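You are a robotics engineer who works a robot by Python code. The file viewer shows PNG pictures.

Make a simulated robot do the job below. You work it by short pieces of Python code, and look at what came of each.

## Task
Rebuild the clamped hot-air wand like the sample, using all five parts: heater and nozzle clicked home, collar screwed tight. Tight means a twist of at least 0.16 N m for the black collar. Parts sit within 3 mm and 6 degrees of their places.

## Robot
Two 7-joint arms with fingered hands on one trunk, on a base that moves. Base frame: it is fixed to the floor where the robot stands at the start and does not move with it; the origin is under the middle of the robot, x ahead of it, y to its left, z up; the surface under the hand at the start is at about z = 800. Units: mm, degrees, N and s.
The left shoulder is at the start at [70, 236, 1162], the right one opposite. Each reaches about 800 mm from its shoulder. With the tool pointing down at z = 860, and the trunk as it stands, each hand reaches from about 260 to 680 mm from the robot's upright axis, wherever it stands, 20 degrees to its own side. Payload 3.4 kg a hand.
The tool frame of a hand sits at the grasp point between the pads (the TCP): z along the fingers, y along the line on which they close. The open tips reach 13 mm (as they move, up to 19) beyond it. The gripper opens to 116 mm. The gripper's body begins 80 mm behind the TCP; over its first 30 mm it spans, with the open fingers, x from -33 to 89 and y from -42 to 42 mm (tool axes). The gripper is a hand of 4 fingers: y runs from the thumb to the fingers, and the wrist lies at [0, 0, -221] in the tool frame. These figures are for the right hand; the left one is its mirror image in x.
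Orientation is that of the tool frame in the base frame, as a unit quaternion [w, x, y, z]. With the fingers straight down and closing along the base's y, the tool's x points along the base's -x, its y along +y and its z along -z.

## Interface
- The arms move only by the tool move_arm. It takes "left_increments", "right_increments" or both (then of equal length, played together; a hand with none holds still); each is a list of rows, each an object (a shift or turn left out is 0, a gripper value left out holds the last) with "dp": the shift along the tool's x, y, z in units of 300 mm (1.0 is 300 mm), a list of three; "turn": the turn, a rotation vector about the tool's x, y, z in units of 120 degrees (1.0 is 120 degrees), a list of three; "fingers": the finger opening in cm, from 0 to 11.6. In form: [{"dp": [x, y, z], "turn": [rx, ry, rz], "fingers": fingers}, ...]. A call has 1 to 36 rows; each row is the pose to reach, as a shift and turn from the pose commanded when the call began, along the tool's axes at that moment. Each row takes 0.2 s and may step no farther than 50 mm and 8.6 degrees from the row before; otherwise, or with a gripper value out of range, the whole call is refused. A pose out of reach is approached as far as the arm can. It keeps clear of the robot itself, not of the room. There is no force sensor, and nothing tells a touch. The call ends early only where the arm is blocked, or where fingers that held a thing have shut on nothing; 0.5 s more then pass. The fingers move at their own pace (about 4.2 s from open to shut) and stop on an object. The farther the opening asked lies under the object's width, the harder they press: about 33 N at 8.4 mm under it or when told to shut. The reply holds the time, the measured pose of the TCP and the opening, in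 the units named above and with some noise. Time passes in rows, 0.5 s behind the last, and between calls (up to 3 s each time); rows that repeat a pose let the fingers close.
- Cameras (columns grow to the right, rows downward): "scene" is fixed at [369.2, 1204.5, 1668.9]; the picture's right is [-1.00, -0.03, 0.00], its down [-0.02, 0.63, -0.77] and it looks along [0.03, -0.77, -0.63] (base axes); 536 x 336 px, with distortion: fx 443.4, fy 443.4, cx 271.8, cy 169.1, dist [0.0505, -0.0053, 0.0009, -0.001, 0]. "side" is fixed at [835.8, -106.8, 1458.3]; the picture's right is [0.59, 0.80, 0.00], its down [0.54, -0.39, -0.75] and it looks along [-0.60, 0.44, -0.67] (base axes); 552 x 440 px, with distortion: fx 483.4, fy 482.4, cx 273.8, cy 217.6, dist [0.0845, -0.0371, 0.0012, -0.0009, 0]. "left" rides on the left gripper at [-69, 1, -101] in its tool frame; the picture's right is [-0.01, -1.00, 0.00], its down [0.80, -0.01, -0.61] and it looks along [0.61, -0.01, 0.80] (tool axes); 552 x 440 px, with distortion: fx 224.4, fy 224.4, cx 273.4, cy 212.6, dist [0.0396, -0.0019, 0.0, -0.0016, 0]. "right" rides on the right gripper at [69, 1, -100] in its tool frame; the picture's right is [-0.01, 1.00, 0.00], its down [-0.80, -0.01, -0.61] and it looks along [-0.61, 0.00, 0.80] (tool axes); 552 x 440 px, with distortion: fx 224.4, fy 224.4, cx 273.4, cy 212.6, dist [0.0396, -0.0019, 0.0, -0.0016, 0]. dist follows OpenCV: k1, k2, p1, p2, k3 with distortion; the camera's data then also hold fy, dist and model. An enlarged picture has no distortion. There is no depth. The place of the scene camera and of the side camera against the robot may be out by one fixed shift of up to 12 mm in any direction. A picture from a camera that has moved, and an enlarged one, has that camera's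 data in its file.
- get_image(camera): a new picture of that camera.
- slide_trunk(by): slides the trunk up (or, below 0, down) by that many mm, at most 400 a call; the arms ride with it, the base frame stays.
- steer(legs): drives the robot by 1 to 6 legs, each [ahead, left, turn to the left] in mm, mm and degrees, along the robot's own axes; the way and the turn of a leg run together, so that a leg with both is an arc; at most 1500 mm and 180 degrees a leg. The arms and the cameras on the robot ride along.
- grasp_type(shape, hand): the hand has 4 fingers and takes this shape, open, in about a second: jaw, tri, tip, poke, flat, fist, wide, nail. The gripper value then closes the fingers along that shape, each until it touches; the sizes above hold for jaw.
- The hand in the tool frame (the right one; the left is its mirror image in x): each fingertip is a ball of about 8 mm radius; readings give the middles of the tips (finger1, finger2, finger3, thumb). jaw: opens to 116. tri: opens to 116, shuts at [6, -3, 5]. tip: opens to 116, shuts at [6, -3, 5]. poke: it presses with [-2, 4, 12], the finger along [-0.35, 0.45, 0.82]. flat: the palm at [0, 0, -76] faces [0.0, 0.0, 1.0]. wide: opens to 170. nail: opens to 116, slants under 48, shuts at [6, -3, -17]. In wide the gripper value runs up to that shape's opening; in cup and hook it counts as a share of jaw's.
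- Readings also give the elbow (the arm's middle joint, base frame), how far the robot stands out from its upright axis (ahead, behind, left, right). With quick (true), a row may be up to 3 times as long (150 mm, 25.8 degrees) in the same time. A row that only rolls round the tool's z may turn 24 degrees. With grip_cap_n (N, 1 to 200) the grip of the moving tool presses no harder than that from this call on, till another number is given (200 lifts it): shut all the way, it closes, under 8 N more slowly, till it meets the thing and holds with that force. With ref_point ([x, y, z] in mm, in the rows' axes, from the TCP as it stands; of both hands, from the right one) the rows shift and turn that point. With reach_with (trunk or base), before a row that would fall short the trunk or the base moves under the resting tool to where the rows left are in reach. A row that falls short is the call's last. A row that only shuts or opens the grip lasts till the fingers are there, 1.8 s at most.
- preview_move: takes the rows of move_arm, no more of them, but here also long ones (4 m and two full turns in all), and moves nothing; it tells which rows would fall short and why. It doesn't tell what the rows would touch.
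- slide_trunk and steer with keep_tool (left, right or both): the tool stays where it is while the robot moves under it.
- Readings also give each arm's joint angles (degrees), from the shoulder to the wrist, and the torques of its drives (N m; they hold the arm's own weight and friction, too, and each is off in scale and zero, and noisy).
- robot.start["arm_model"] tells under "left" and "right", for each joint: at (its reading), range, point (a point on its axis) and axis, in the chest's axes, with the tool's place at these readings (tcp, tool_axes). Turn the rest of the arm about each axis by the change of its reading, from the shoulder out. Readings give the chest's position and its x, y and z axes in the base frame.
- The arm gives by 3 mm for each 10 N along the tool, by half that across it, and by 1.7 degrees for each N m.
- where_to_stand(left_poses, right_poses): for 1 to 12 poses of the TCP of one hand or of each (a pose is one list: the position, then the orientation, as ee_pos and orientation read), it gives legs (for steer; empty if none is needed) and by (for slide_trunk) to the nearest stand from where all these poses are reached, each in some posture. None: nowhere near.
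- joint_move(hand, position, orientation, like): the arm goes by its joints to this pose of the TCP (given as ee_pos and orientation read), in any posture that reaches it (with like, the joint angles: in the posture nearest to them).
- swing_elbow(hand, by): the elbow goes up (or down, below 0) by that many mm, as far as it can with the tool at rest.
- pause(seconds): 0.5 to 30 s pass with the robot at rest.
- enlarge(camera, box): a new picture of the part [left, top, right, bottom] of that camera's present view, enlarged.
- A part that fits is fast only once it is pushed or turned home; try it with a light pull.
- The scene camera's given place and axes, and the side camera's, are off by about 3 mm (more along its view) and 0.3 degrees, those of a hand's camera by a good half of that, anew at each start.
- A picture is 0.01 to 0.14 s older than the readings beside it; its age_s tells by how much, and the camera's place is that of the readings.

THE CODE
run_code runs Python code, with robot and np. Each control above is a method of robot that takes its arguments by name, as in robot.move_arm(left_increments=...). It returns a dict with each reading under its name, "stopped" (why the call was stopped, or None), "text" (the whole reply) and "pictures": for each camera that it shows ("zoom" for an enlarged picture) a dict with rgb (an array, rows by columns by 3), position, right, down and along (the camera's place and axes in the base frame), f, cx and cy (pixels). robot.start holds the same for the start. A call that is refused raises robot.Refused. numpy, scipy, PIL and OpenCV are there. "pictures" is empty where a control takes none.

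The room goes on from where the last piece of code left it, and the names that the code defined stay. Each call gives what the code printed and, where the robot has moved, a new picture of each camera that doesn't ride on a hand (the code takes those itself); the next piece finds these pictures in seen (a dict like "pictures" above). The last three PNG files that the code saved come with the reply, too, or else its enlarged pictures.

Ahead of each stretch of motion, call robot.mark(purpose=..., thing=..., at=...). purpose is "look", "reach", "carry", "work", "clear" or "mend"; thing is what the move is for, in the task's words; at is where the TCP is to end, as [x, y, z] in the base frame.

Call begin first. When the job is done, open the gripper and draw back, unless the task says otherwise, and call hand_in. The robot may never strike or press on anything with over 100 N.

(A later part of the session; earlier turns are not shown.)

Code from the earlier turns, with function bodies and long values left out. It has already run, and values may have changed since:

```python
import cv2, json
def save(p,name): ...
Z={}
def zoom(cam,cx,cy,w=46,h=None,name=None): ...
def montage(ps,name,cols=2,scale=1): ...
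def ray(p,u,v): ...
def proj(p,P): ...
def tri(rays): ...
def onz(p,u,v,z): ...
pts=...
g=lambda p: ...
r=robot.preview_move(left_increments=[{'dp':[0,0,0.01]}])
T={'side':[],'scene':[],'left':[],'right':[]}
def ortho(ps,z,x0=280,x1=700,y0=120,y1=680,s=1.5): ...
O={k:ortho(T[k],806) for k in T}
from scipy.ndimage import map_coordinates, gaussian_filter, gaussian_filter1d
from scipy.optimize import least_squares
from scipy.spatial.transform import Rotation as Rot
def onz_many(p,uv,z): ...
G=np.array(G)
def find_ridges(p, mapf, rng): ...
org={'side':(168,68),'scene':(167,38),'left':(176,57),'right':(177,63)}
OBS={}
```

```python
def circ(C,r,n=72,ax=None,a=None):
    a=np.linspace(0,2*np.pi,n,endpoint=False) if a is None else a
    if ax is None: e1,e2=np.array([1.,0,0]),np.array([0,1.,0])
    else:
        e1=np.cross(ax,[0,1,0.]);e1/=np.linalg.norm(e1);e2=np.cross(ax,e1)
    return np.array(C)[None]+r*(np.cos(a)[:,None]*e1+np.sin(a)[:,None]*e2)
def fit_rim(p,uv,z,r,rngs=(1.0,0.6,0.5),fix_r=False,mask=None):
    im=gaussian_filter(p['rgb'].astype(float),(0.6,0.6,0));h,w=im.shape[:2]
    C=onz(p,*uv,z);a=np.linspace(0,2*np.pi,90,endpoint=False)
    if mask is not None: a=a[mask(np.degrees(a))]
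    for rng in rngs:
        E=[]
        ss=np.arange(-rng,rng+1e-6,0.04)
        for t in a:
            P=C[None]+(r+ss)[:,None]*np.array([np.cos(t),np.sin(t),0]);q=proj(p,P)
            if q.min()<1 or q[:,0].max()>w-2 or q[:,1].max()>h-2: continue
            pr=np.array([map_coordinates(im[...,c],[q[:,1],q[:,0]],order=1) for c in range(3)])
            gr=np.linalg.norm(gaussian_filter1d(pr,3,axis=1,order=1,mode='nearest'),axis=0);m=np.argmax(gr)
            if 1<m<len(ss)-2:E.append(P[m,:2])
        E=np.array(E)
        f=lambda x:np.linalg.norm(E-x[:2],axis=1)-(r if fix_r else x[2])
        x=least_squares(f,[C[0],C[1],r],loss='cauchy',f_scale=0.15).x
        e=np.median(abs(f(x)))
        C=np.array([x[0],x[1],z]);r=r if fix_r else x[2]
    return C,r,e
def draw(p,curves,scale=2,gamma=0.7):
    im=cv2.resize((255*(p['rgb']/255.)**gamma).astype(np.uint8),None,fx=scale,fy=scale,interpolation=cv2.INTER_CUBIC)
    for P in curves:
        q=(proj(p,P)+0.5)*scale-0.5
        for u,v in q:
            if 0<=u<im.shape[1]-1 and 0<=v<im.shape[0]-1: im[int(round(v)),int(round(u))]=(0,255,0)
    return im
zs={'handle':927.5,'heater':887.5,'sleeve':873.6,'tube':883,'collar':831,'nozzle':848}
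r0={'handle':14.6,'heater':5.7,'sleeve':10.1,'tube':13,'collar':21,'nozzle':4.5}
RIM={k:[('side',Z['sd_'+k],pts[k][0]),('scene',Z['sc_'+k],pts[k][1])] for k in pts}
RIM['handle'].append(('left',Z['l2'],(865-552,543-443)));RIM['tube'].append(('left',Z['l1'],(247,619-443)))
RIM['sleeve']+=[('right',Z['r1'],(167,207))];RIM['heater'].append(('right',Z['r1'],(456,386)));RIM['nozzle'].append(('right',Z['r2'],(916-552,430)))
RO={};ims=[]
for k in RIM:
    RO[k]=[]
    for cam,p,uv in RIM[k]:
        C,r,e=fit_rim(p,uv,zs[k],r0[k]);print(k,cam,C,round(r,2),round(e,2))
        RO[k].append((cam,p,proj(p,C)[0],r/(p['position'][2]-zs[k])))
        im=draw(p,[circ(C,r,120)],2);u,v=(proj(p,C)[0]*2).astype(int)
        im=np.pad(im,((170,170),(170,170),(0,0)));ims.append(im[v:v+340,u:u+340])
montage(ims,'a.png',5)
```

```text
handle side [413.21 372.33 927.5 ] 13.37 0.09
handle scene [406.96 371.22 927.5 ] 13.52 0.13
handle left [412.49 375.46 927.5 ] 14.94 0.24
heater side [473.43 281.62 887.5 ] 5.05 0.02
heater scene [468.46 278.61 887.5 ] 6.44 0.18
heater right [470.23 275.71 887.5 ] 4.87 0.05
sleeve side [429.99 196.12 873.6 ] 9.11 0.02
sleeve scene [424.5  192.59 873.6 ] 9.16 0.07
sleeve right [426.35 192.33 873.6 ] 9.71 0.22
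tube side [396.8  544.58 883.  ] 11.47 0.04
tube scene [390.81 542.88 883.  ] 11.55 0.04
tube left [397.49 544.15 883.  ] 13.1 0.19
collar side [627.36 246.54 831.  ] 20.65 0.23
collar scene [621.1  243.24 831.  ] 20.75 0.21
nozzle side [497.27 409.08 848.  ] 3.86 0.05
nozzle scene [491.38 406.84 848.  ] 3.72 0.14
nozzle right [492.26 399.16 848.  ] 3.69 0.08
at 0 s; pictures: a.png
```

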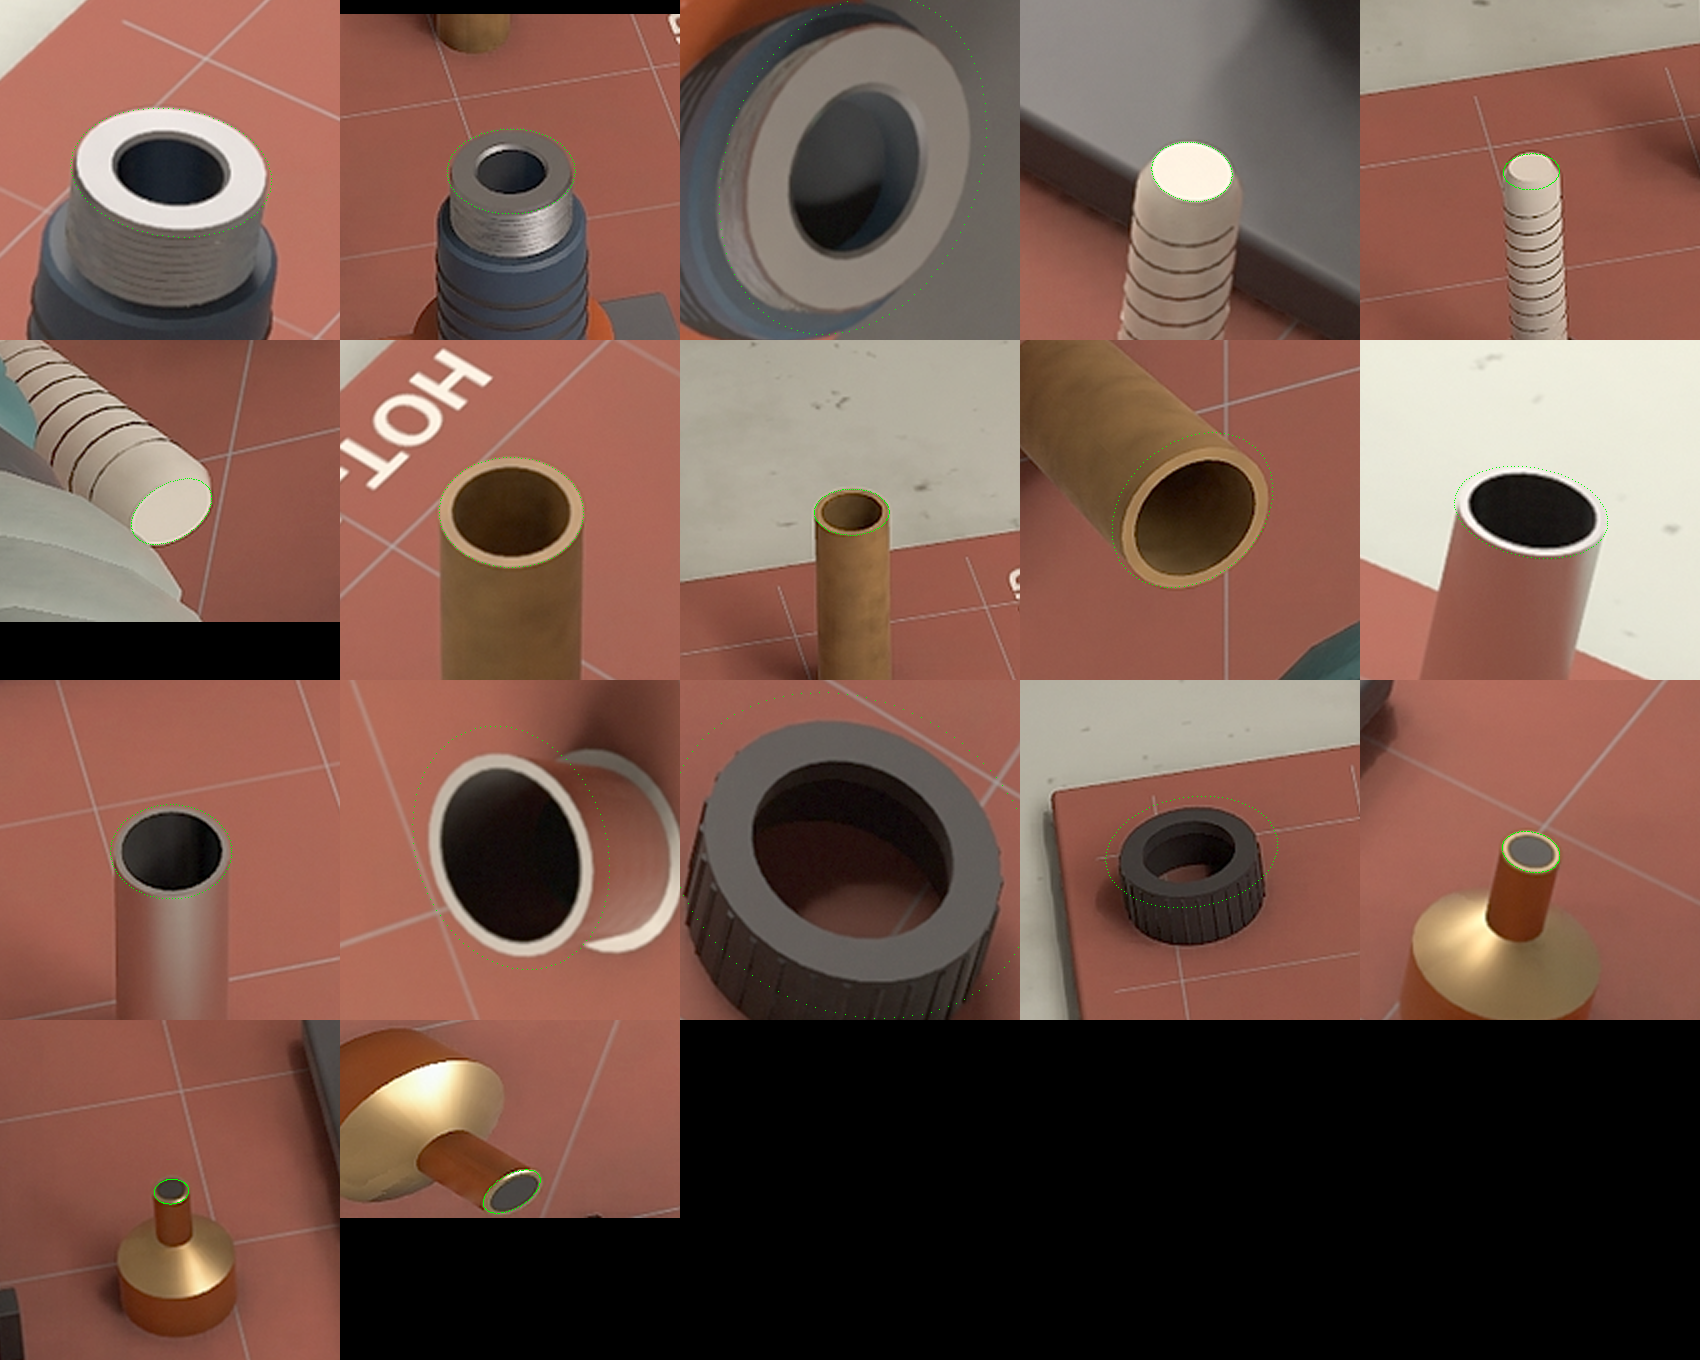

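```python
r0={'handle':12.7,'heater':5.0,'sleeve':7.6,'tube':9.6,'collar':12,'nozzle':3.0}
RO={};ims=[]
for k in RIM:
    RO[k]=[]
    for cam,p,uv in RIM[k]:
        C,r,e=fit_rim(p,uv,zs[k],r0[k],rngs=(0.7,0.5,0.4) if k!='nozzle' else (0.4,0.4,0.4));print(k,cam,C,round(r,2),round(e,2))
        RO[k].append((cam,p,proj(p,C)[0],r/(p['position'][2]-zs[k])))
        im=draw(p,[circ(C,r,120)],2);u,v=(proj(p,C)[0]*2).astype(int)
        im=np.pad(im,((170,170),(170,170),(0,0)));ims.append(im[v:v+340,u:u+340])
montage(ims,'a.png',5)
cams=['side','scene','left','right'];names=list(RO)
def corr(p,c):
    R=Rot.from_rotvec(np.radians(c[3:6])).as_matrix();q=dict(p)
    q['position']=p['position']+c[:3]
    for a in('right','down','along'):q[a]=R@p[a]
    return q
def unpack(x):
    return {c:x[6*i:6*i+6] for i,c in enumerate(cams)},x[24:27],x[27:32],{k:x[32+3*i:35+3*i] for i,k in enumerate(names)}
def gridres(q,o_,g):
    P=onz_many(q,o_[:,3:],g[2])[:,:2]-g[:2];th=np.radians(g[3])
    a=P@[np.cos(th),np.sin(th)];b=P@[-np.sin(th),np.cos(th)]
    return np.where(o_[:,2]==0,a-g[4]*o_[:,0],b-g[4]*o_[:,1])
def rob(e,s):return np.sign(e)*np.sqrt(np.log1p((e/s)**2))
def bres(x,verbose=False):
    cc,sh,g,X=unpack(x);R=[]
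    for c in cams:
        e=np.concatenate([gridres(corr(p,cc[c]),o_,g) for p,o_ in OBS[c] if len(o_)])
        R.append(rob(e,SC)*0.5)
        if verbose:print(c,cc[c],np.median(abs(e)))
        if c in('side','scene'):R+=[(cc[c][:3]-sh)/3,cc[c][3:]/0.25]
        else:R+=[cc[c][:3]/1.5,cc[c][3:]/0.15]
    R.append(sh/6);R.append([(g[4]-50)/0.02])
    for k in names:
        for cam,p,uv,_ in RO[k]:
            o,d=ray(corr(p,cc[cam]),*uv);e=np.cross(X[k]-o,d);R.append(e/0.15)
            if verbose:print(k,cam,X[k],round(np.linalg.norm(e),2),'r',round(_*(o[2]-X[k][2]),2))
    return np.concatenate(R)
x=np.r_[np.zeros(27),395,160,810,15,50,np.concatenate([tri([ray(p,*uv) for _,p,uv,_2 in RO[k]])[0] for k in names])]
for SC in(5,1,0.15):
    sol=least_squares(bres,x);x=sol.x
bres(x,True);CC,sh,GR,X=unpack(x);print(sh,GR)
print(np.sqrt(np.diag(np.linalg.inv(sol.jac.T@sol.jac)))[27:35])
```

```text
handle side [412.64 372.87 927.5 ] 12.6 0.04
handle scene [407.07 370.59 927.5 ] 12.63 0.07
handle left [412.39 374.75 927.5 ] 12.45 0.04
heater side [473.43 281.62 887.5 ] 5.05 0.04
heater scene [468.   278.84 887.5 ] 5.76 0.11
heater right [470.24 275.72 887.5 ] 4.87 0.05
sleeve side [429.98 196.12 873.6 ] 7.47 0.04
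sleeve scene [424.51 192.63 873.6 ] 7.54 0.05
sleeve right [426.55 192.42 873.6 ] 8.05 0.12
tube side [396.74 544.95 883.  ] 9.52 0.04
tube scene [390.71 542.79 883.  ] 9.63 0.04
tube left [396.84 544.37 883.  ] 9.39 0.04
collar side [627.17 246.93 831.  ] 11.31 0.02
collar scene [621.74 243.36 831.  ] 11.47 0.05
nozzle side [497.27 409.11 848.  ] 3.13 0.04
nozzle scene [491.52 406.17 848.  ] 3.19 0.04
nozzle right [492.5  399.67 848.  ] 3.15 0.05
side [ 2.06  1.16 -7.57  0.09  0.19  0.05] 0.022191131407910597
scene [ 4.07 -0.81 -1.93  0.29 -0.16 -0.03] 0.026118403938724555
left [ 0.25 -0.17 -0.51  0.16  0.05  0.09] 0.02131004317446557
right [-0.42  0.16  0.79  0.32 -0.15 -0.02] 0.03746218301949966
handle side [412.67 374.28 922.29] 0.03 r 12.55
handle scene [412.67 374.28 922.29] 0.04 r 12.69
handle left [412.67 374.28 922.29] 0.06 r 12.63
heater side [473.9  282.95 882.52] 0.2 r 5.02
heater scene [473.9  282.95 882.52] 0.44 r 5.78
heater right [473.9  282.95 882.52] 0.53 r 4.98
sleeve side [429.84 197.53 867.97] 0.26 r 7.45
sleeve scene [429.84 197.53 867.97] 0.32 r 7.58
sleeve right [429.84 197.53 867.97] 0.43 r 8.24
tube side [396.58 546.24 878.24] 0.01 r 9.47
tube scene [396.58 546.24 878.24] 0.01 r 9.67
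tube left [396.58 546.24 878.24] 0.01 r 9.5
collar side [627.27 248.   826.19] 0.06 r 11.26
collar scene [627.27 248.   826.19] 0.06 r 11.51
nozzle side [497.29 410.2  843.23] 0.04 r 3.11
nozzle scene [497.29 410.2  843.23] 0.03 r 3.2
nozzle right [497.29 410.2  843.23] 0.04 r 3.21
[ 2.72  0.16 -4.22] [398.02 162.76 810.25  15.36  50.  ]
[1.09 1.06 1.06 0.08 0.02 1.08 1.06 1.07]
at 0 s; pictures: a.png
```

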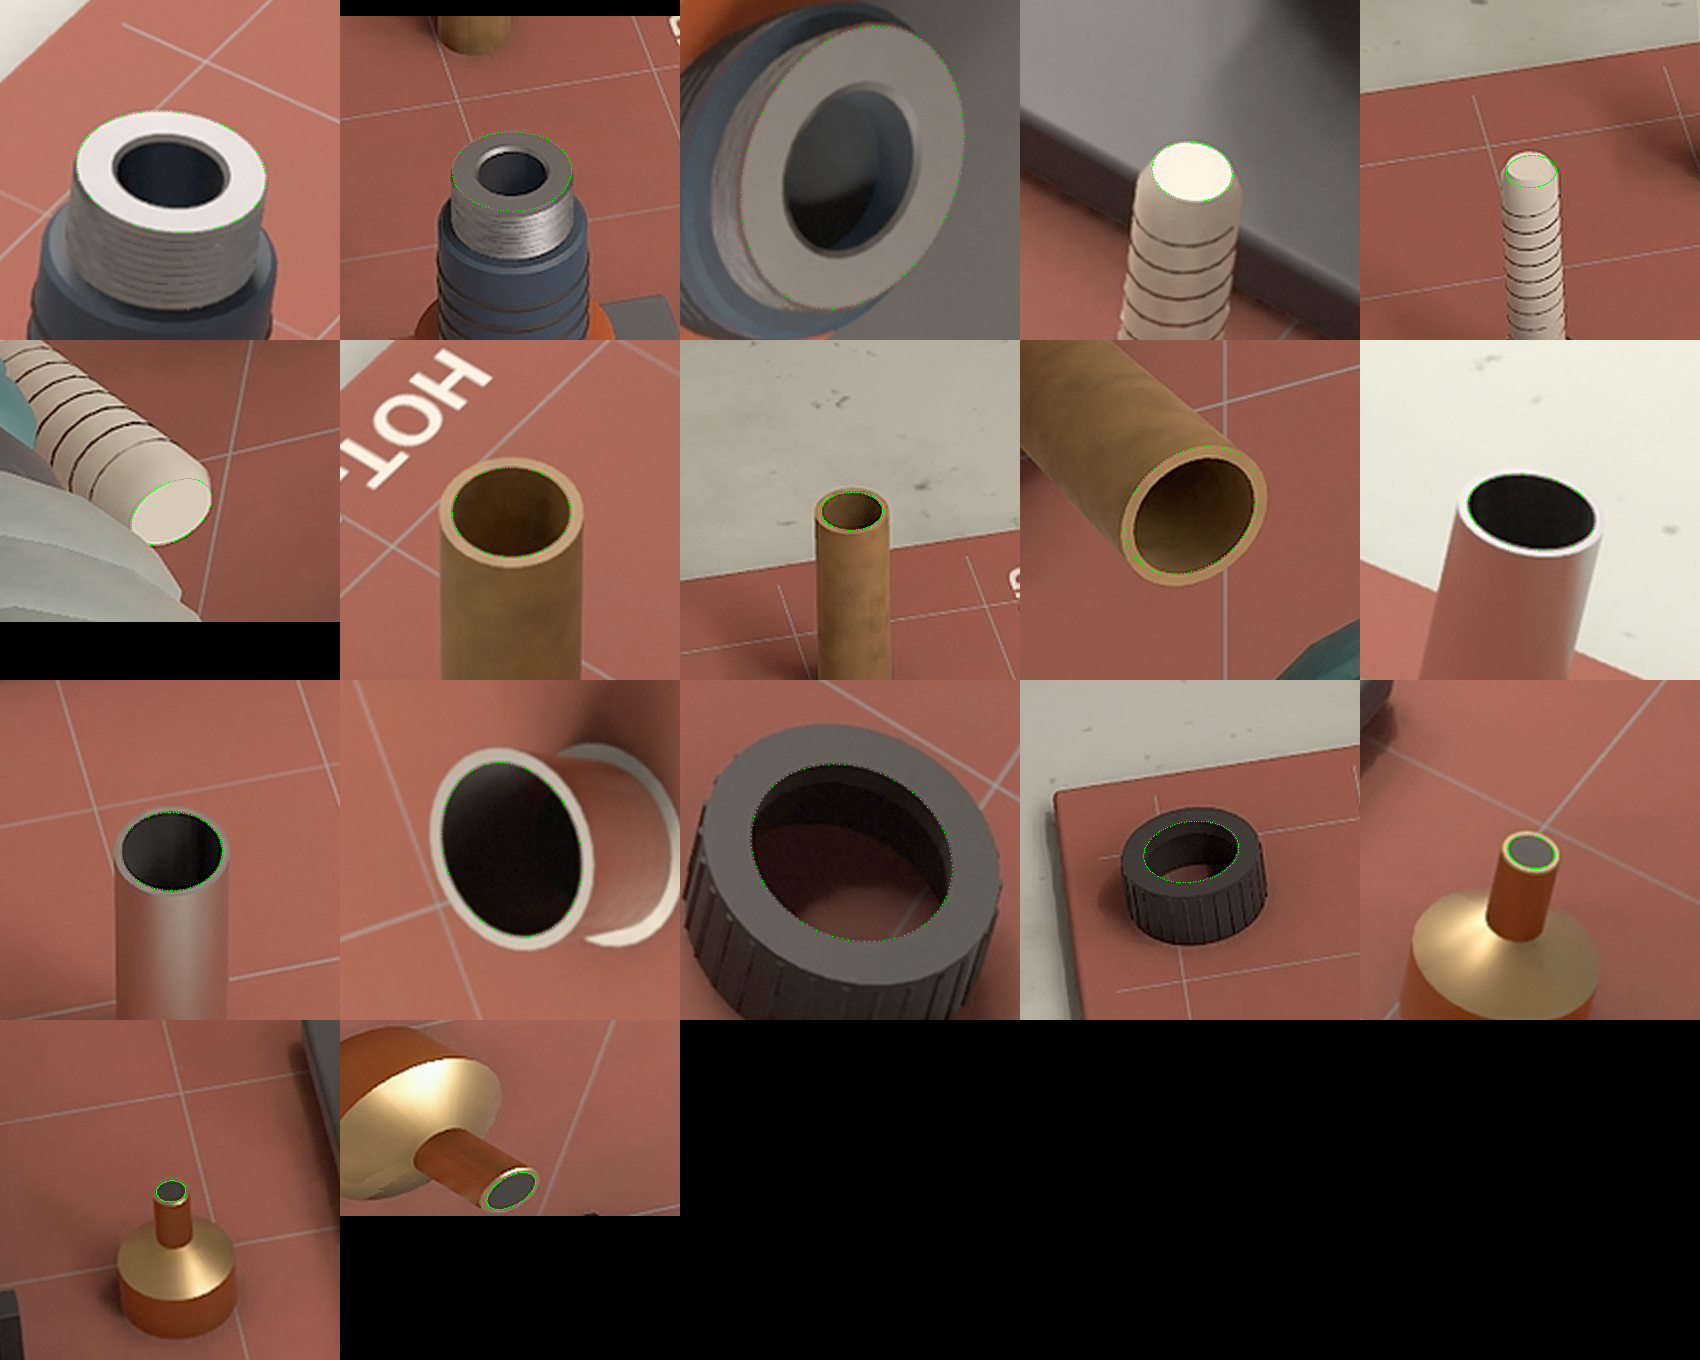

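```python
RO['heater']=[o for o in RO['heater'] if o[0]!='scene']
p=Z['r1'];C,r,e=fit_rim(p,(167.5,209),zs['sleeve'],7.35,rngs=(0.8,0.5,0.4));print(C,r,e)
RO['sleeve'][2]=('right',p,proj(p,C)[0],r/(p['position'][2]-zs['sleeve']))
sol=least_squares(bres,x);x=sol.x;bres(x,True);CC,sh,GR,X=unpack(x.copy());print(sh,GR)
MZ=GR[2]
def cz(cam,P,w=46):
    p0=corr(robot.start['pictures'][cam],CC[cam]);u,v=proj(p0,P)[0]
    return corr(zoom(cam,u,v,w=w),CC[cam])
def crop(im,p,P,scale,hw,hh):
    u,v=(proj(p,P)[0]*scale).astype(int);im=np.pad(im,((hh,hh),(hw,hw),(0,0)));return im[v:v+2*hh,u:u+2*hw]
prof={'handle':[(0,12.6),(0,7.9),(-0.6,7.3),(-14,13),(-14,16)],'heater':[(0,5),(-2,6.5),(-57,7),(-59,11),(-72,11)],'sleeve':[(0,9.1),(-58,9.1)],'tube':[(0,11),(-66.5,13),(-68,13)],'collar':[(0,17),(-16,17),(-4,11.35)],'nozzle':[(0,4),(-14,4),(-20,13),(-33,13)]}
ims=[]
for k in names:
    p=corr(Z['sd_'+k],CC['side'])
    im=draw(p,[circ(X[k]+[0,0,dz],r,100) for dz,r in prof[k]],3)
    ims.append(crop(im,p,X[k]+[0,0,prof[k][-1][0]/2],3,270,390))
montage(ims[:3],'a.png',3);montage(ims[3:],'b.png',3)
# sample
p=cz('side',[560,385,828],w=46);Z['samp']=p
montage([draw(p,[],2)],'c.png',1)
```

```text
[427.26 192.95 873.6 ] 7.3109810482386655 0.0045622609093878275
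side [ 2.    1.2  -7.59  0.09  0.2   0.04] 0.02505915781784296
scene [ 4.03 -0.76 -2.02  0.28 -0.16 -0.04] 0.023869874990071607
left [ 0.21 -0.12 -0.52  0.16  0.05  0.09] 0.021071620009297944
right [-0.38  0.12  0.8   0.33 -0.13 -0.02] 0.03099890839685021
handle side [412.63 374.32 922.28] 0.03 r 12.55
handle scene [412.63 374.32 922.28] 0.04 r 12.68
handle left [412.63 374.32 922.28] 0.06 r 12.63
heater side [474.1  282.47 883.18] 0.06 r 5.02
heater right [474.1  282.47 883.18] 0.06 r 4.97
sleeve side [430.03 197.69 868.25] 0.01 r 7.44
sleeve scene [430.03 197.69 868.25] 0.02 r 7.57
sleeve right [430.03 197.69 868.25] 0.02 r 7.48
tube side [396.54 546.28 878.22] 0.02 r 9.47
tube scene [396.54 546.28 878.22] 0.01 r 9.67
tube left [396.54 546.28 878.22] 0.02 r 9.5
collar side [627.22 248.03 826.18] 0.06 r 11.26
collar scene [627.22 248.03 826.18] 0.06 r 11.51
nozzle side [497.25 410.23 843.22] 0.04 r 3.11
nozzle scene [497.25 410.23 843.22] 0.02 r 3.2
nozzle right [497.25 410.23 843.22] 0.03 r 3.21
[ 2.68  0.19 -4.27] [397.97 162.79 810.24  15.36  50.  ]
at 0 s; pictures: a.png, b.png, c.png
```

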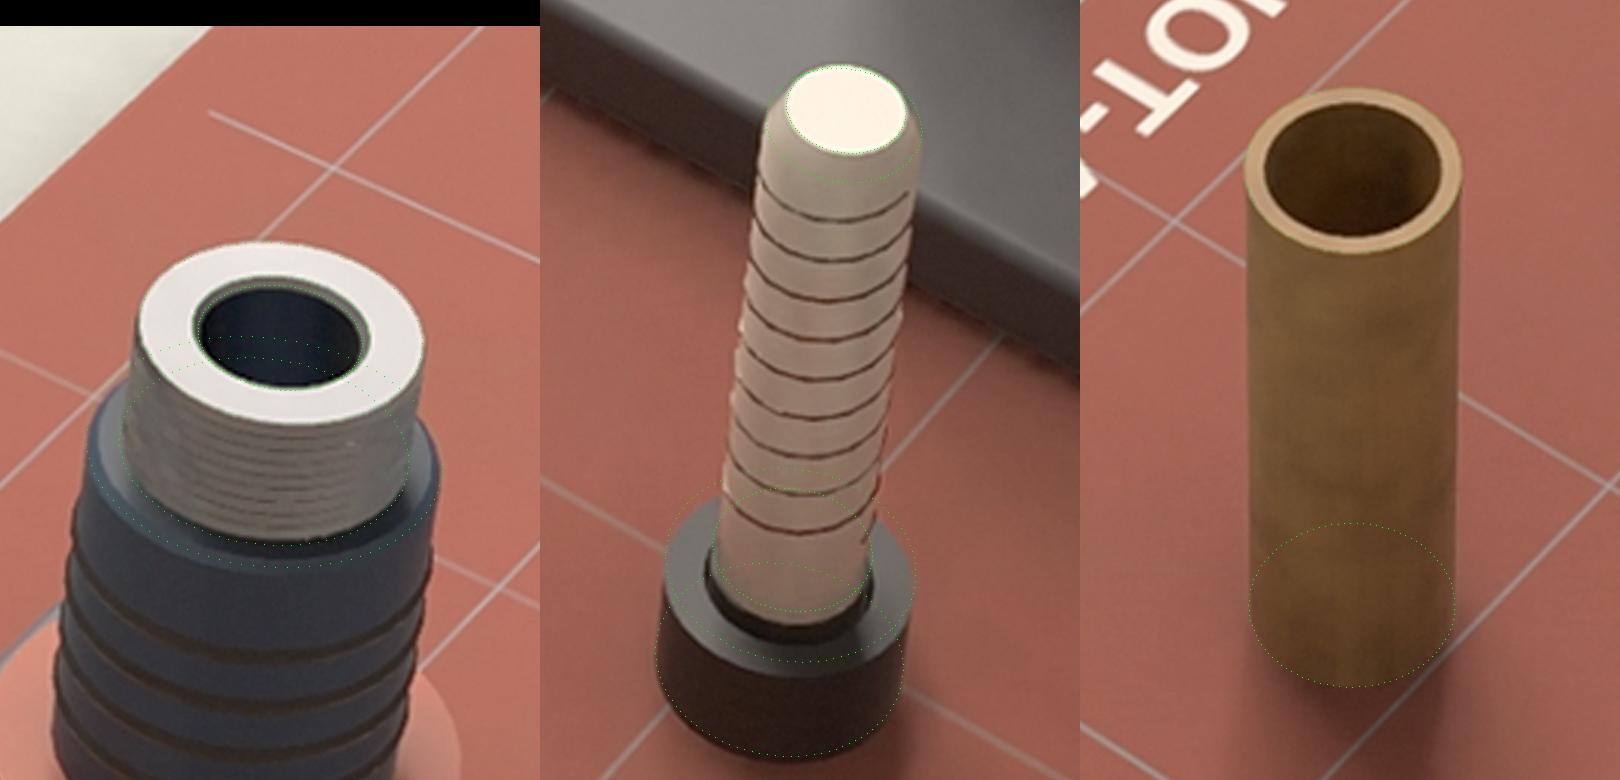

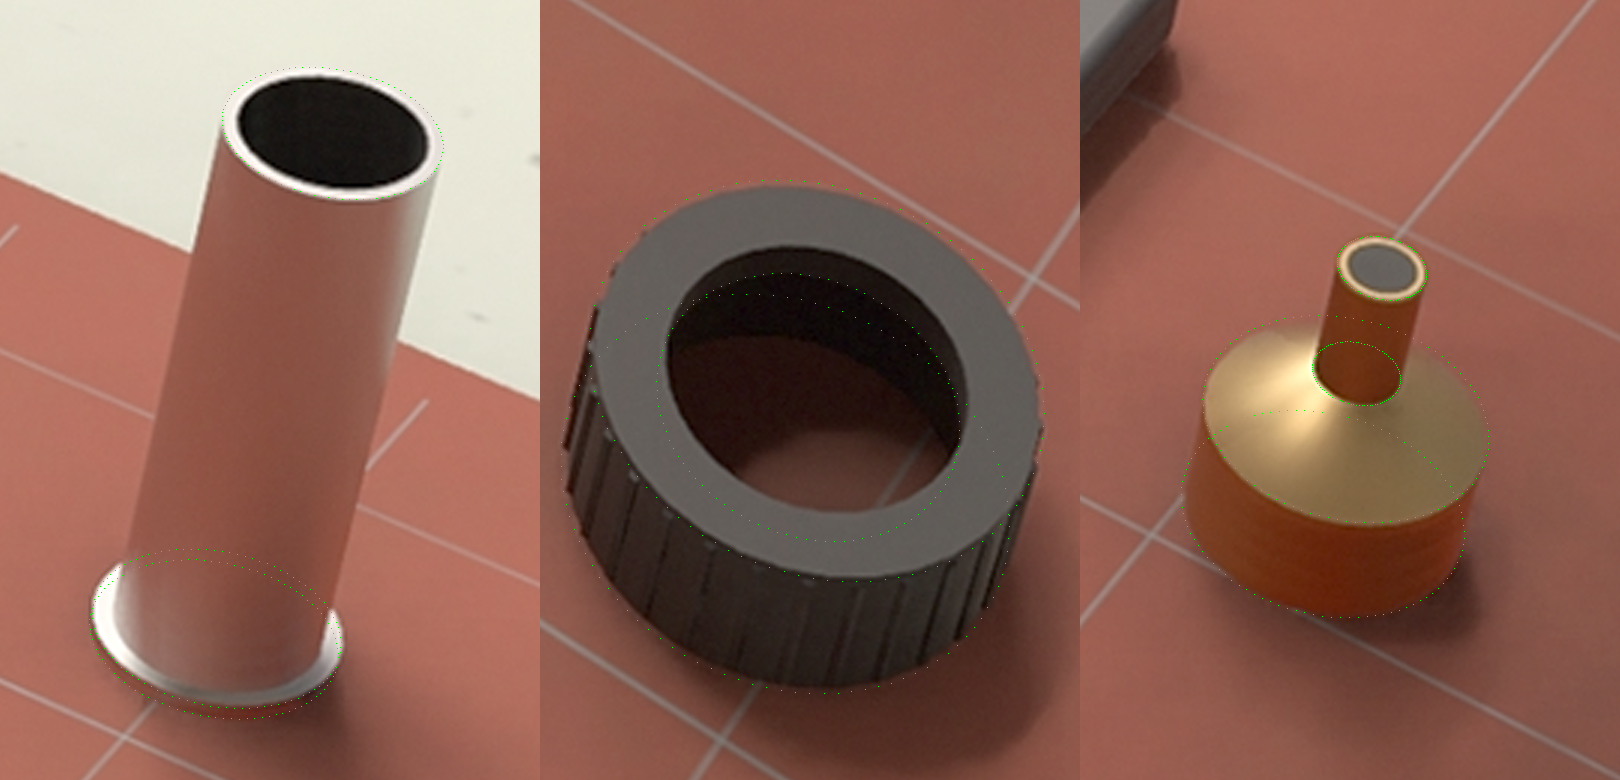

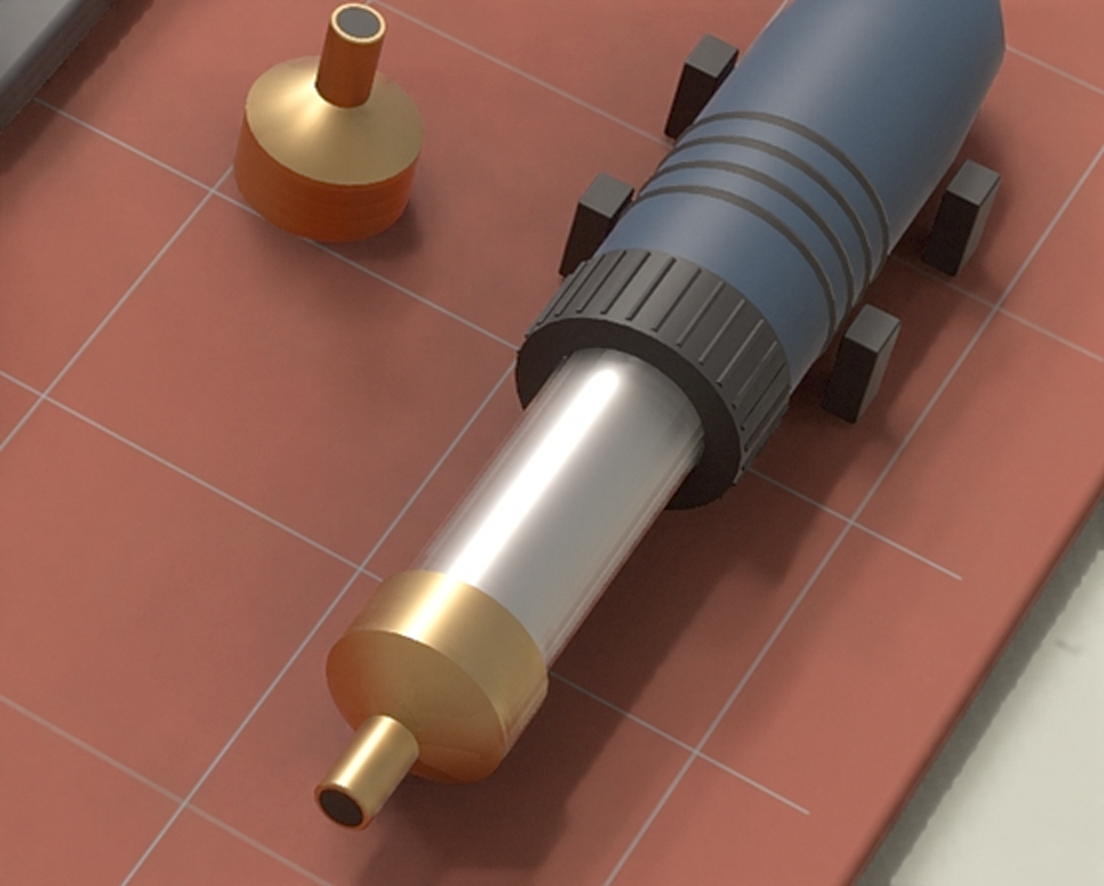

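```python
from scipy.interpolate import CubicSpline, PchipInterpolator
R0=np.diag([-1.,1,-1])
def Ry(psi): return Rot.from_euler('z',psi,degrees=True).as_matrix()@R0
def q2R(q): return Rot.from_quat([q[1],q[2],q[3],q[0]]).as_matrix()
def R2q(R): q=Rot.from_matrix(R).as_quat();return [float(q[3]),float(q[0]),float(q[1]),float(q[2])]
CMD={'left':[np.array([331.6,464.0,1140.3]),R0.copy()],'right':[np.array([405.1,73,1033.4]),R0.copy()]}
def mkrows(hand,poses):
    P0,Rc=CMD[hand];rows=[]
    for P,R,f in poses:
        row={'dp':(Rc.T@(np.array(P)-P0)/300).tolist(),'turn':(np.degrees(Rot.from_matrix(Rc.T@R).as_rotvec())/120).tolist()}
        if f is not None: row['fingers']=float(f)/10
        rows.append(row)
    return rows
def spline(way,blend=30,n=400):
    # polyline with rounded corners
    way=[np.array(w,float) for w in way];pts=[way[0]]
    for i in range(1,len(way)-1):
        a,b,c=way[i-1:i+2];bl=blend[i-1] if hasattr(blend,'__len__') else blend
        la=min(bl,np.linalg.norm(a-b)*(0.5 if i>1 else 1));lc=min(bl,np.linalg.norm(c-b)*(0.5 if i<len(way)-2 else 1))
        s=b+(a-b)/np.linalg.norm(a-b)*la;e=b+(c-b)/np.linalg.norm(c-b)*lc
        pts+=[(1-t)**2*s+2*t*(1-t)*b+t*t*e for t in np.linspace(0,1,20)]
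    pts.append(way[-1]);pts=np.array(pts)
    L=np.r_[0,np.cumsum(np.linalg.norm(np.diff(pts,axis=0),axis=1)+1e-9)]
    return (lambda s:np.array([np.interp(s*L[-1],L,pts[:,k]) for k in range(3)])),L[-1]
def path(hand,way,R=None,f=None,n=None,vmax=35,blend=30,rwin=(0,1)):
    P0,Rc=CMD[hand];R=Rc if R is None else R
    fn,L=spline([P0]+list(way),blend);rv=Rot.from_matrix(R@Rc.T).as_rotvec()
    if n is None:n=int(max(2,np.ceil(max(L/vmax,np.degrees(np.linalg.norm(rv))/8/(rwin[1]-rwin[0]))*1.57)))
    out=[]
    for i in range(1,n+1):
        s=0.5-0.5*np.cos(np.pi*i/n);sr=np.clip((s-rwin[0])/(rwin[1]-rwin[0]),0,1)
        out.append((fn(s),Rot.from_rotvec(rv*sr).as_matrix()@Rc,f))
    return out
LOG=[]
def show(r,h='left'):
    R=q2R(r[h+'_orientation'])
    print('t',r['time'],'stopped',r['stopped'],'| pos',r[h+'_ee_pos'],'cmd',CMD[h][0],'d',np.array(r[h+'_ee_pos'])-CMD[h][0],'drot',np.degrees(Rot.from_matrix(R@CMD[h][1].T).as_rotvec()))
    print('  open',r[h+'_opening'],r[h+'_shape'],'tips',r[h+'_fingertips'])
    print('  q',r[h+'_joint angles'],'tau',r[h+'_joint torques'],'chest',r['chest position'],'base',r['robot x, y, heading'])
def go(left=None,right=None,quiet=False,**kw):
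    global last
    a={}
    if left is not None:a['left_increments']=mkrows('left',left)
    if right is not None:a['right_increments']=mkrows('right',right)
    r=robot.move_arm(**a,**kw)
    if left is not None:CMD['left']=[np.array(left[-1][0],float),left[-1][1]]
    if right is not None:CMD['right']=[np.array(right[-1][0],float),right[-1][1]]
    last=r;LOG.append((CMD['left'][0].copy(),CMD['left'][1].copy(),{k:v for k,v in r.items() if k!='pictures'}))
    if not quiet:show(r)
    if r['stopped']:print(r['text'])
    return r
for nm,P,psi in [('heater',(455,282,878),0),('sleeve',(411,198,863),0),('tube',(378,546,872),0),('collar',(627,248,825),0),('collar',(627,248,825),150),('top',(394,374,1060),0),('screw',(412,374,925),0),('screw',(412,374,925),179),('screw',(412,374,925),-100)]:
    r=robot.preview_move(left_increments=mkrows('left',[(P,Ry(psi),None)]));print(nm,psi,r['text'])
print(robot.where_to_stand(left_poses=[[627,248,825]+R2q(Ry(90)),[394,374,1060]+R2q(Ry(0)),[411,198,863]+R2q(Ry(0))])['text'])
```

```text
heater 0 every row is in reach
left fingertips at the last pose, as now bent (base frame): [[473.0, 346.0, 873.0], [435.0, 346.0, 873.0], [435.0, 214.0, 873.0], [473.0, 214.0, 873.0]]
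sleeve 0 every row is in reach
left fingertips at the last pose, as now bent (base frame): [[429.0, 262.0, 858.0], [391.0, 262.0, 858.0], [391.0, 130.0, 858.0], [429.0, 130.0, 858.0]]
tube 0 every row is in reach
left fingertips at the last pose, as now bent (base frame): [[396.0, 610.0, 867.0], [358.0, 610.0, 867.0], [358.0, 478.0, 867.0], [396.0, 478.0, 867.0]]
collar 0 left hand would fall short: row 1 (row 1: joint 1, 2 at its end (1 is at the shoulder); short by 101.0 mm and 0.0 degrees; another posture of the arm reaches the last pose; with reach_with the robot looks for a place from which the rows are in reach)
left fingertips at the last pose, as now bent (base frame): [[645.0, 312.0, 820.0], [607.0, 312.0, 820.0], [607.0, 180.0, 820.0], [645.0, 180.0, 820.0]]
collar 150 left hand would fall short: row 1 (row 1: joint 1, 2 at its end (1 is at the shoulder); short by 99.0 mm and 31.0 degrees; another posture of the arm reaches the last pose; with reach_with the robot looks for a place from which the rows are in reach)
left fingertips at the last pose, as now bent (base frame): [[576.0, 198.0, 820.0], [609.0, 179.0, 820.0], [675.0, 294.0, 820.0], [642.0, 313.0, 820.0]]
top 0 every row is in reach
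left fingertips at the last pose, as now bent (base frame): [[412.0, 438.0, 1055.0], [374.0, 438.0, 1055.0], [374.0, 306.0, 1055.0], [412.0, 306.0, 1055.0]]
screw 0 every row is in reach
left fingertips at the last pose, as now bent (base frame): [[430.0, 438.0, 920.0], [392.0, 438.0, 920.0], [392.0, 306.0, 920.0], [430.0, 306.0, 920.0]]
screw 179 every row is in reach
left fingertips at the last pose, as now bent (base frame): [[391.0, 306.0, 920.0], [429.0, 306.0, 920.0], [431.0, 438.0, 920.0], [393.0, 438.0, 920.0]]
screw -100 every row is in reach
left fingertips at the last pose, as now bent (base frame): [[473.0, 342.0, 920.0], [479.0, 379.0, 920.0], [349.0, 402.0, 920.0], [343.0, 365.0, 920.0]]
legs: [[75.0, 75.0, 0.0], [0.0, 0.0, -15.0]]
by: 0.0
at 0 s; pictures: scene, side
```

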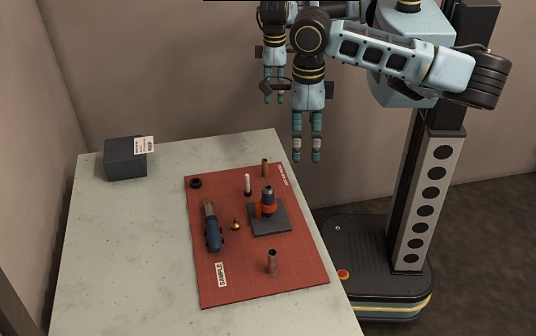

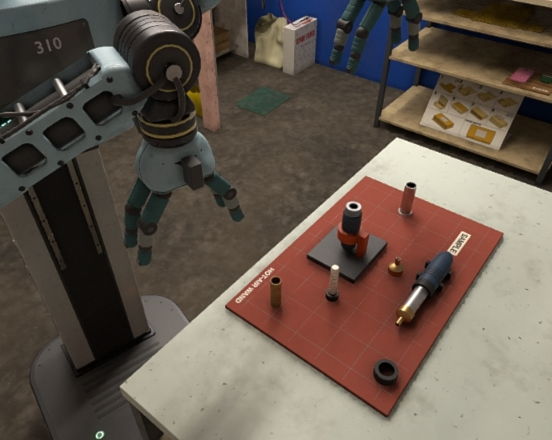

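```python
AM=robot.start['arm_model']['left']
CH=np.array(robot.start['chest position']);CA=np.array(robot.start['chest axes']).T
def fk(q,AM=AM,full=False,ch=None):
    R=np.eye(3);t=np.zeros(3);pts=[];axs=[];ch=CH if ch is None else np.array(ch)
    for i in range(7):
        a=np.array(AM['axis'][i]);a=a/np.linalg.norm(a);p=np.array(AM['point'][i])
        pts.append(ch+CA@(R@p+t));axs.append(CA@R@a)
        Ri=Rot.from_rotvec(a*np.radians(q[i]-AM['at'][i])).as_matrix()
        t=R@(p-Ri@p)+t;R=R@Ri
    P=ch+CA@(R@np.array(AM['tcp'])+t);Rt=CA@R@np.array(AM['tool_axes']).T
    return (P,Rt,np.array(pts),np.array(axs)) if full else (P,Rt)
print(fk(AM['at'],full=True))
lo,hi=np.array(AM['range']).T
def ik(P,R,q0,ez=None):
    def f(q):
        p,r,pts,_=fk(q,full=True)
        return np.r_[p-P,5*np.degrees(Rot.from_matrix(r@R.T).as_rotvec()),0.005*(q-q0),0 if ez is None else 0.1*(pts[3][2]-ez)]
    s=least_squares(f,np.clip(q0,lo+1,hi-1),bounds=(lo,hi));return s.x,np.linalg.norm(s.fun[:6]),fk(s.x,full=True)[2][3]
for nm,P,psi in [('aboveheater',(455,282,930),0),('sleeve',(411,198,863),0),('tube',(378,546,872),0),('collar',(627,248,825),0),('top',(394,374,1060),0),('screw',(412,374,925),0)]:
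    for ez in (1060,1100,1150,1200,1250):
        q,e,el=ik(np.array(P),Ry(psi),np.array([80,60,-80,80,-80,90,-70.]),ez);print(nm,ez,q,round(e,1),el)
```

```text
(array([ 328.96,  460.46, 1141.04]), array([[-1.,  0.,  0.],
       [ 0.,  1.,  0.],
       [-0.,  0., -1.]]), array([[  69.5 ,  168.5 , 1161.84],
       [  69.5 ,  235.4 , 1161.91],
       [  51.17,  308.26, 1195.01],
       [  35.35,  480.43, 1281.92],
       [ 129.73,  491.1 , 1317.  ],
       [ 328.62,  460.18, 1362.44],
       [ 328.71,  460.28, 1307.44]]), array([[-0.  , -1.  ,  0.  ],
       [ 0.88,  0.  ,  0.48],
       [ 0.22, -0.89, -0.4 ],
       [ 0.26,  0.45, -0.85],
       [-0.96,  0.15, -0.22],
       [ 0.15,  0.99,  0.  ],
       [-0.  , -0.  ,  1.  ]]))
aboveheater 1060 [  47.8    53.93  -39.79  107.43 -109.22  109.28  -50.41] 0.0 [ 214.54  445.64 1060.09]
aboveheater 1100 [  61.14   60.36  -57.24  107.43 -101.24  100.79  -48.02] 0.0 [ 213.75  461.16 1100.06]
aboveheater 1150 [ 84.37  64.1  -85.2  107.43 -92.42  90.49 -46.78] 0.0 [ 214.16  468.91 1149.99]
aboveheater 1200 [ 109.09   62.12 -114.6   107.43  -83.78   80.2   -47.12] 0.0 [ 215.99  464.92 1199.92]
aboveheater 1250 [ 127.49   55.01 -138.02  107.43  -74.14   69.58  -49.27] 0.0 [ 219.34  448.44 1249.89]
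sleeve 1060 [  52.63   52.88  -62.23  116.79 -110.81   96.51  -32.71] 0.0 [ 224.81  438.15 1060.05]
sleeve 1100 [  67.78   55.97  -79.43  116.79 -104.56   88.4   -30.12] 0.0 [ 234.76  446.24 1100.02]
sleeve 1150 [  88.12   55.8  -102.25  116.79  -97.28   78.2   -28.15] 0.0 [ 246.05  445.83 1149.96]
sleeve 1200 [ 106.24   51.29 -122.94  116.79  -89.8    67.59  -27.47] 0.0 [ 256.05  433.73 1199.93]
sleeve 1250 [ 120.17   42.9  -139.78  116.79  -80.94   56.09  -28.52] 0.0 [ 264.56  407.97 1249.91]
tube 1060 [ 140.23   97.18 -147.     92.3   -95.85   83.09  -91.63] 1.5 [  76.    508.68 1132.04]
tube 1100 [ 139.87   96.73 -147.     92.06  -95.45   82.82  -91.62] 0.7 [  77.22  508.82 1133.67]
tube 1150 [ 109.37   93.76 -120.1    91.85  -91.62   79.29  -91.42] 0.0 [  80.69  509.91 1150.53]
tube 1200 [  1.36 100.17 -22.9   91.86 -79.8   68.51 -92.26] 0.0 [  95.02  506.55 1199.81]
tube 1250 [-15.6  113.11 -18.64  91.86 -64.43  56.64 -96.56] 0.0 [ 122.28  490.53 1249.86]
collar 1060 [  62.93    9.61  -27.74   33.1  -151.18   92.02  -83.64] 0.0 [ 323.08  267.89 1060.76]
collar 1100 [  75.79   18.49  -81.61   33.09 -100.57   80.8   -75.55] 0.0 [ 330.61  295.22 1100.05]
collar 1150 [  92.26   11.82 -143.74   33.11  -40.82   66.1   -80.9 ] 0.0 [ 341.29  274.77 1149.45]
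collar 1200 [  93.48   11.45 -147.     34.55  -37.68   64.9   -81.16] 1.2 [ 341.53  274.35 1154.27]
collar 1250 [  94.04   11.84 -147.     35.81  -38.     64.34  -80.71] 2.2 [ 341.32  276.22 1156.93]
top 1060 [ 65.05  77.72 -40.49 111.78 -85.37 115.   -57.17] 1.2 [ 147.91  498.65 1149.41]
top 1100 [ 65.71  77.74 -41.17 111.7  -85.26 115.   -57.16] 0.6 [ 148.07  498.63 1150.07]
top 1150 [ 66.55  77.78 -42.03 111.61 -85.14 115.   -57.15] 0.0 [ 148.26  498.61 1150.89]
top 1200 [ 131.51   80.78 -112.99  111.61  -77.32  104.41  -58.88] 0.0 [ 129.21  501.11 1199.72]
top 1250 [ 161.39   75.4  -147.    111.55  -71.95   97.39  -60.84] 0.3 [ 119.1   496.1  1233.76]
screw 1060 [  21.58   65.15  -12.48  112.32 -108.04  108.19  -63.18] 0.0 [ 139.87  480.94 1060.08]
screw 1100 [  30.72   74.14  -26.57  112.32 -100.77   99.78  -60.96] 0.0 [ 136.01  494.95 1100.12]
screw 1150 [ 73.54  81.78 -75.14 112.32 -92.7   89.56 -59.75] 0.0 [ 135.37  502.09 1150.05]
screw 1200 [ 135.39   77.57 -142.67  112.32  -84.76   79.36  -59.98] 0.0 [ 138.98  498.71 1199.8 ]
screw 1250 [ 138.93   76.18 -147.    112.2   -83.59   78.01  -60.1 ] 0.6 [ 140.48  497.22 1206.68]
at 0 s; pictures: none, as the robot has not moved
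```

```python
seq=[(455,282,960),(455,282,878),(455,282,1010),(394,374,1010),(394,374,975),(394,374,1010),(411,198,950),(411,198,863),(411,198,1000),(394,374,1050),(394,374,980),(394,374,1020),(378,546,950),(378,546,872),(378,546,1000),(394,374,1060),(394,374,990),(394,374,1020),(627,248,880),(627,248,825)]
r=robot.preview_move(left_increments=mkrows('left',[(P,Ry(0),None) for P in seq]));print(r['text'])
q0=np.array(AM['at'])
for tgt,ez in (((440,320,1040),1170),((455,290,1000),1130),((455,290,1000),1160)):
    q1,e,el=ik(np.array(tgt,float),Ry(0),np.array([80,60,-80,80,-80,90,-70.]),ez);print(q1,e,el)
    for s in np.linspace(0,1,6):
        P,R,pp,_=fk(q0+(q1-q0)*s,full=True);print('   ',P,np.degrees(Rot.from_matrix(R@R0.T).as_rotvec()),pp[3])
```

```text
left hand would fall short: row 19, 20 (row 19: joint 1, 2 at its end (1 is at the shoulder); short by 74.0 mm and 0.0 degrees; another posture of the arm reaches the last pose; with reach_with the robot looks for a place from which the rows are in reach)
left fingertips at the last pose, as now bent (base frame): [[645.0, 312.0, 820.0], [607.0, 312.0, 820.0], [607.0, 180.0, 820.0], [645.0, 180.0, 820.0]]
[ 89.68  68.16 -71.97 106.25 -85.   107.05 -51.19] 0.0003243166034790579 [ 196.54  479.1  1170.01]
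    [ 328.96  460.46 1141.04] [ 0.06 -0.06 -0.01] [  35.35  480.43 1281.92]
    [ 335.68  462.26 1100.43] [-5.85 -0.22  5.13] [  41.98  499.41 1233.67]
    [ 356.18  441.76 1065.24] [-9.63  0.69  6.74] [  67.05  508.6  1192.99]
    [ 384.42  405.62 1042.63] [-10.2    1.71   5.63] [ 105.88  507.91 1166.54]
    [ 413.77  362.22 1034.67] [-6.99  1.79  2.96] [ 151.63  497.78 1158.52]
    [ 440.  320. 1040.] [-0.  0. -0.] [ 196.54  479.1  1170.01]
[ 72.57  60.97 -58.36 105.98 -93.82 107.87 -47.93] 0.00038919548111340335 [ 220.94  462.66 1130.05]
    [ 328.96  460.46 1141.04] [ 0.06 -0.06 -0.01] [  35.35  480.43 1281.92]
    [ 341.39  461.23 1093.65] [-4.73  0.51  4.77] [  50.03  500.79 1231.19]
    [ 365.1   439.48 1051.05] [-7.57  1.8   6.57] [  80.07  509.09 1186.21]
    [ 395.44  399.69 1019.85] [-7.84  2.8   5.89] [ 122.07  505.12 1152.29]
    [ 426.91  347.81 1002.95] [-5.26  2.49  3.44] [ 170.98  489.31 1133.05]
    [ 455.  290. 1000.] [-0.  0. -0.] [ 220.94  462.66 1130.05]
[ 86.42  63.74 -75.28 105.98 -88.34 101.51 -47.8 ] 0.00034277692565519246 [ 215.51  468.36 1160.01]
    [ 328.96  460.46 1141.04] [ 0.06 -0.06 -0.01] [  35.35  480.43 1281.92]
    [ 340.62  461.29 1091.19] [-6.21 -0.08  5.71] [  45.54  500.58 1230.56]
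    [ 365.7   436.04 1047.22] [-10.12   1.11   7.62] [  74.6   509.16 1187.19]
    [ 397.31  392.32 1016.83] [-10.62   2.31   6.53] [ 117.54  506.12 1158.71]
    [ 428.35  340.19 1001.8 ] [-7.21  2.29  3.57] [ 167.19  492.11 1149.33]
    [ 455.  290. 1000.] [-0.  0. -0.] [ 215.51  468.36 1160.01]
at 0 s; pictures: scene, side
```

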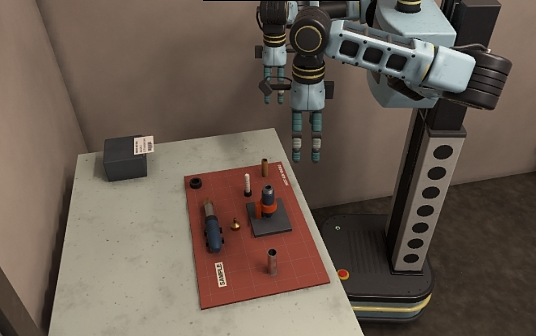

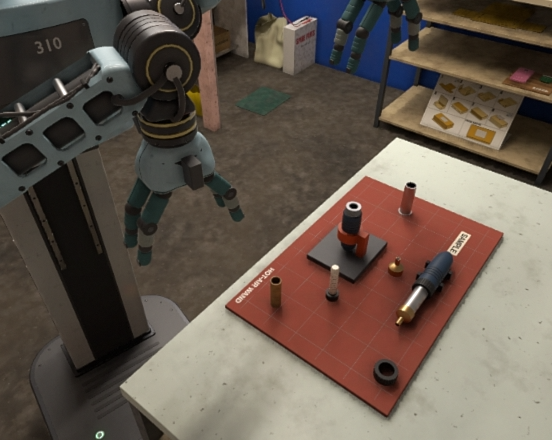

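```python
robot.mark(purpose='reach',thing='heater',at=[474,282,878])
r=robot.grasp_type(shape='tri',hand='left');show(r)
tgt=np.array([450.,300,1020])
q1,e,el=ik(tgt,Ry(0),np.array([80,60,-80,80,-80,90,-70.]),1150);print(q1)
r=robot.joint_move(hand='left',position=tgt.tolist(),orientation=R2q(Ry(0)),like=q1.tolist())
CMD['left']=[tgt,Ry(0)];last=r;show(r);print(r['text'])
r=robot.preview_move(left_increments=mkrows('left',[(P,Ry(0),None) for P in seq]));print(r['text'])
montage([robot.get_image(camera='left')['pictures']['left'],cz('side',tgt+[0,0,30],80),cz('scene',tgt+[0,0,30],80)],'a.png',3)
```

```text
t 0.9 stopped None | pos [332.3, 464.6, 1140.7] cmd [ 331.6  464.  1140.3] d [0.7 0.6 0.4] drot [-0.11  0.    0.  ]
  open 115.8 tri tips [[-18.4, 66.0, 5.9], [19.1, 66.1, 5.1], [19.1, -65.4, 4.6], [-18.9, -66.2, 4.8]]
  q [28.7, 117.4, -10.2, 104.8, -60.8, 102.7, -81.2] tau [3.67, 8.23, 5.32, -2.59, -0.06, -0.1, 0.01] chest [1.9, 1.5, 1161.8] base [1.1, 1.8, -0.1]
[ 80.4   63.78 -64.41 105.93 -89.46 107.46 -48.73]
t 3.7 stopped None | pos [450.0, 299.6, 1020.6] cmd [ 450.  300. 1020.] d [ 0.  -0.4  0.6] drot [-0.11  0.    0.11]
  open 115.8 tri tips [[-18.4, 66.0, 5.9], [19.1, 66.1, 5.1], [19.1, -65.4, 4.6], [-18.9, -66.2, 4.8]]
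  q [82.3, 64.4, -66.3, 106.8, -88.3, 106.9, -48.0] tau [10.07, 0.25, 5.99, -0.21, -0.01, -0.01, 0.05] chest [3.3, 1.4, 1162.3] base [1.1, 1.8, -0.1]
time: 3.7
left_ee_pos: [450.0, 299.6, 1020.6]
left_orientation: [0.0, -0.001, 1.0, -0.001]
left_opening: 115.8
left_shape: tri
left_fingertips: [[-18.4, 66.0, 5.9], [19.1, 66.1, 5.1], [19.1, -65.4, 4.6], [-18.9, -66.2, 4.8]]
left_joint angles: [82.3, 64.4, -66.3, 106.8, -88.3, 106.9, -48.0]
left_joint torques: [10.07, 0.25, 5.99, -0.21, -0.01, -0.01, 0.05]
left_elbow: [211.2, 471.3, 1156.2]
right_ee_pos: [405.1, 73.2, 1033.5]
right_orientation: [0.0, -0.001, 1.0, -0.001]
right_opening: 115.9
right_shape: jaw
right_fingertips: [[18.4, 66.5, 5.2], [-18.6, 65.8, 4.8], [-19.2, -66.0, 4.9], [19.2, -66.0, 5.3]]
right_joint angles: [84.1, -0.9, -67.1, 85.7, 81.7, -112.4, -6.3]
right_joint torques: [8.91, -0.48, 8.37, 0.24, -0.02, 0.14, 0.01]
right_elbow: [342.7, -206.3, 1145.3]
trunk travel left (down, up): [-669.0, 271.0]
robot x, y, heading: [1.1, 1.8, -0.1]
stands out: [546.0, 263.0, 544.0, 295.0]
chest position: [3.3, 1.4, 1162.3]
chest axes: [[1.0, 0.0, -0.0028], [0.0, 1.0, -0.0015], [0.0028, 0.0015, 1.0]]
every row is in reach
left fingertips at the last pose, as now bent (base frame): [[646.0, 314.0, 820.0], [608.0, 314.0, 820.0], [608.0, 182.0, 820.0], [646.0, 182.0, 820.0]]
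at 4 s; pictures: scene, side, a.png
```

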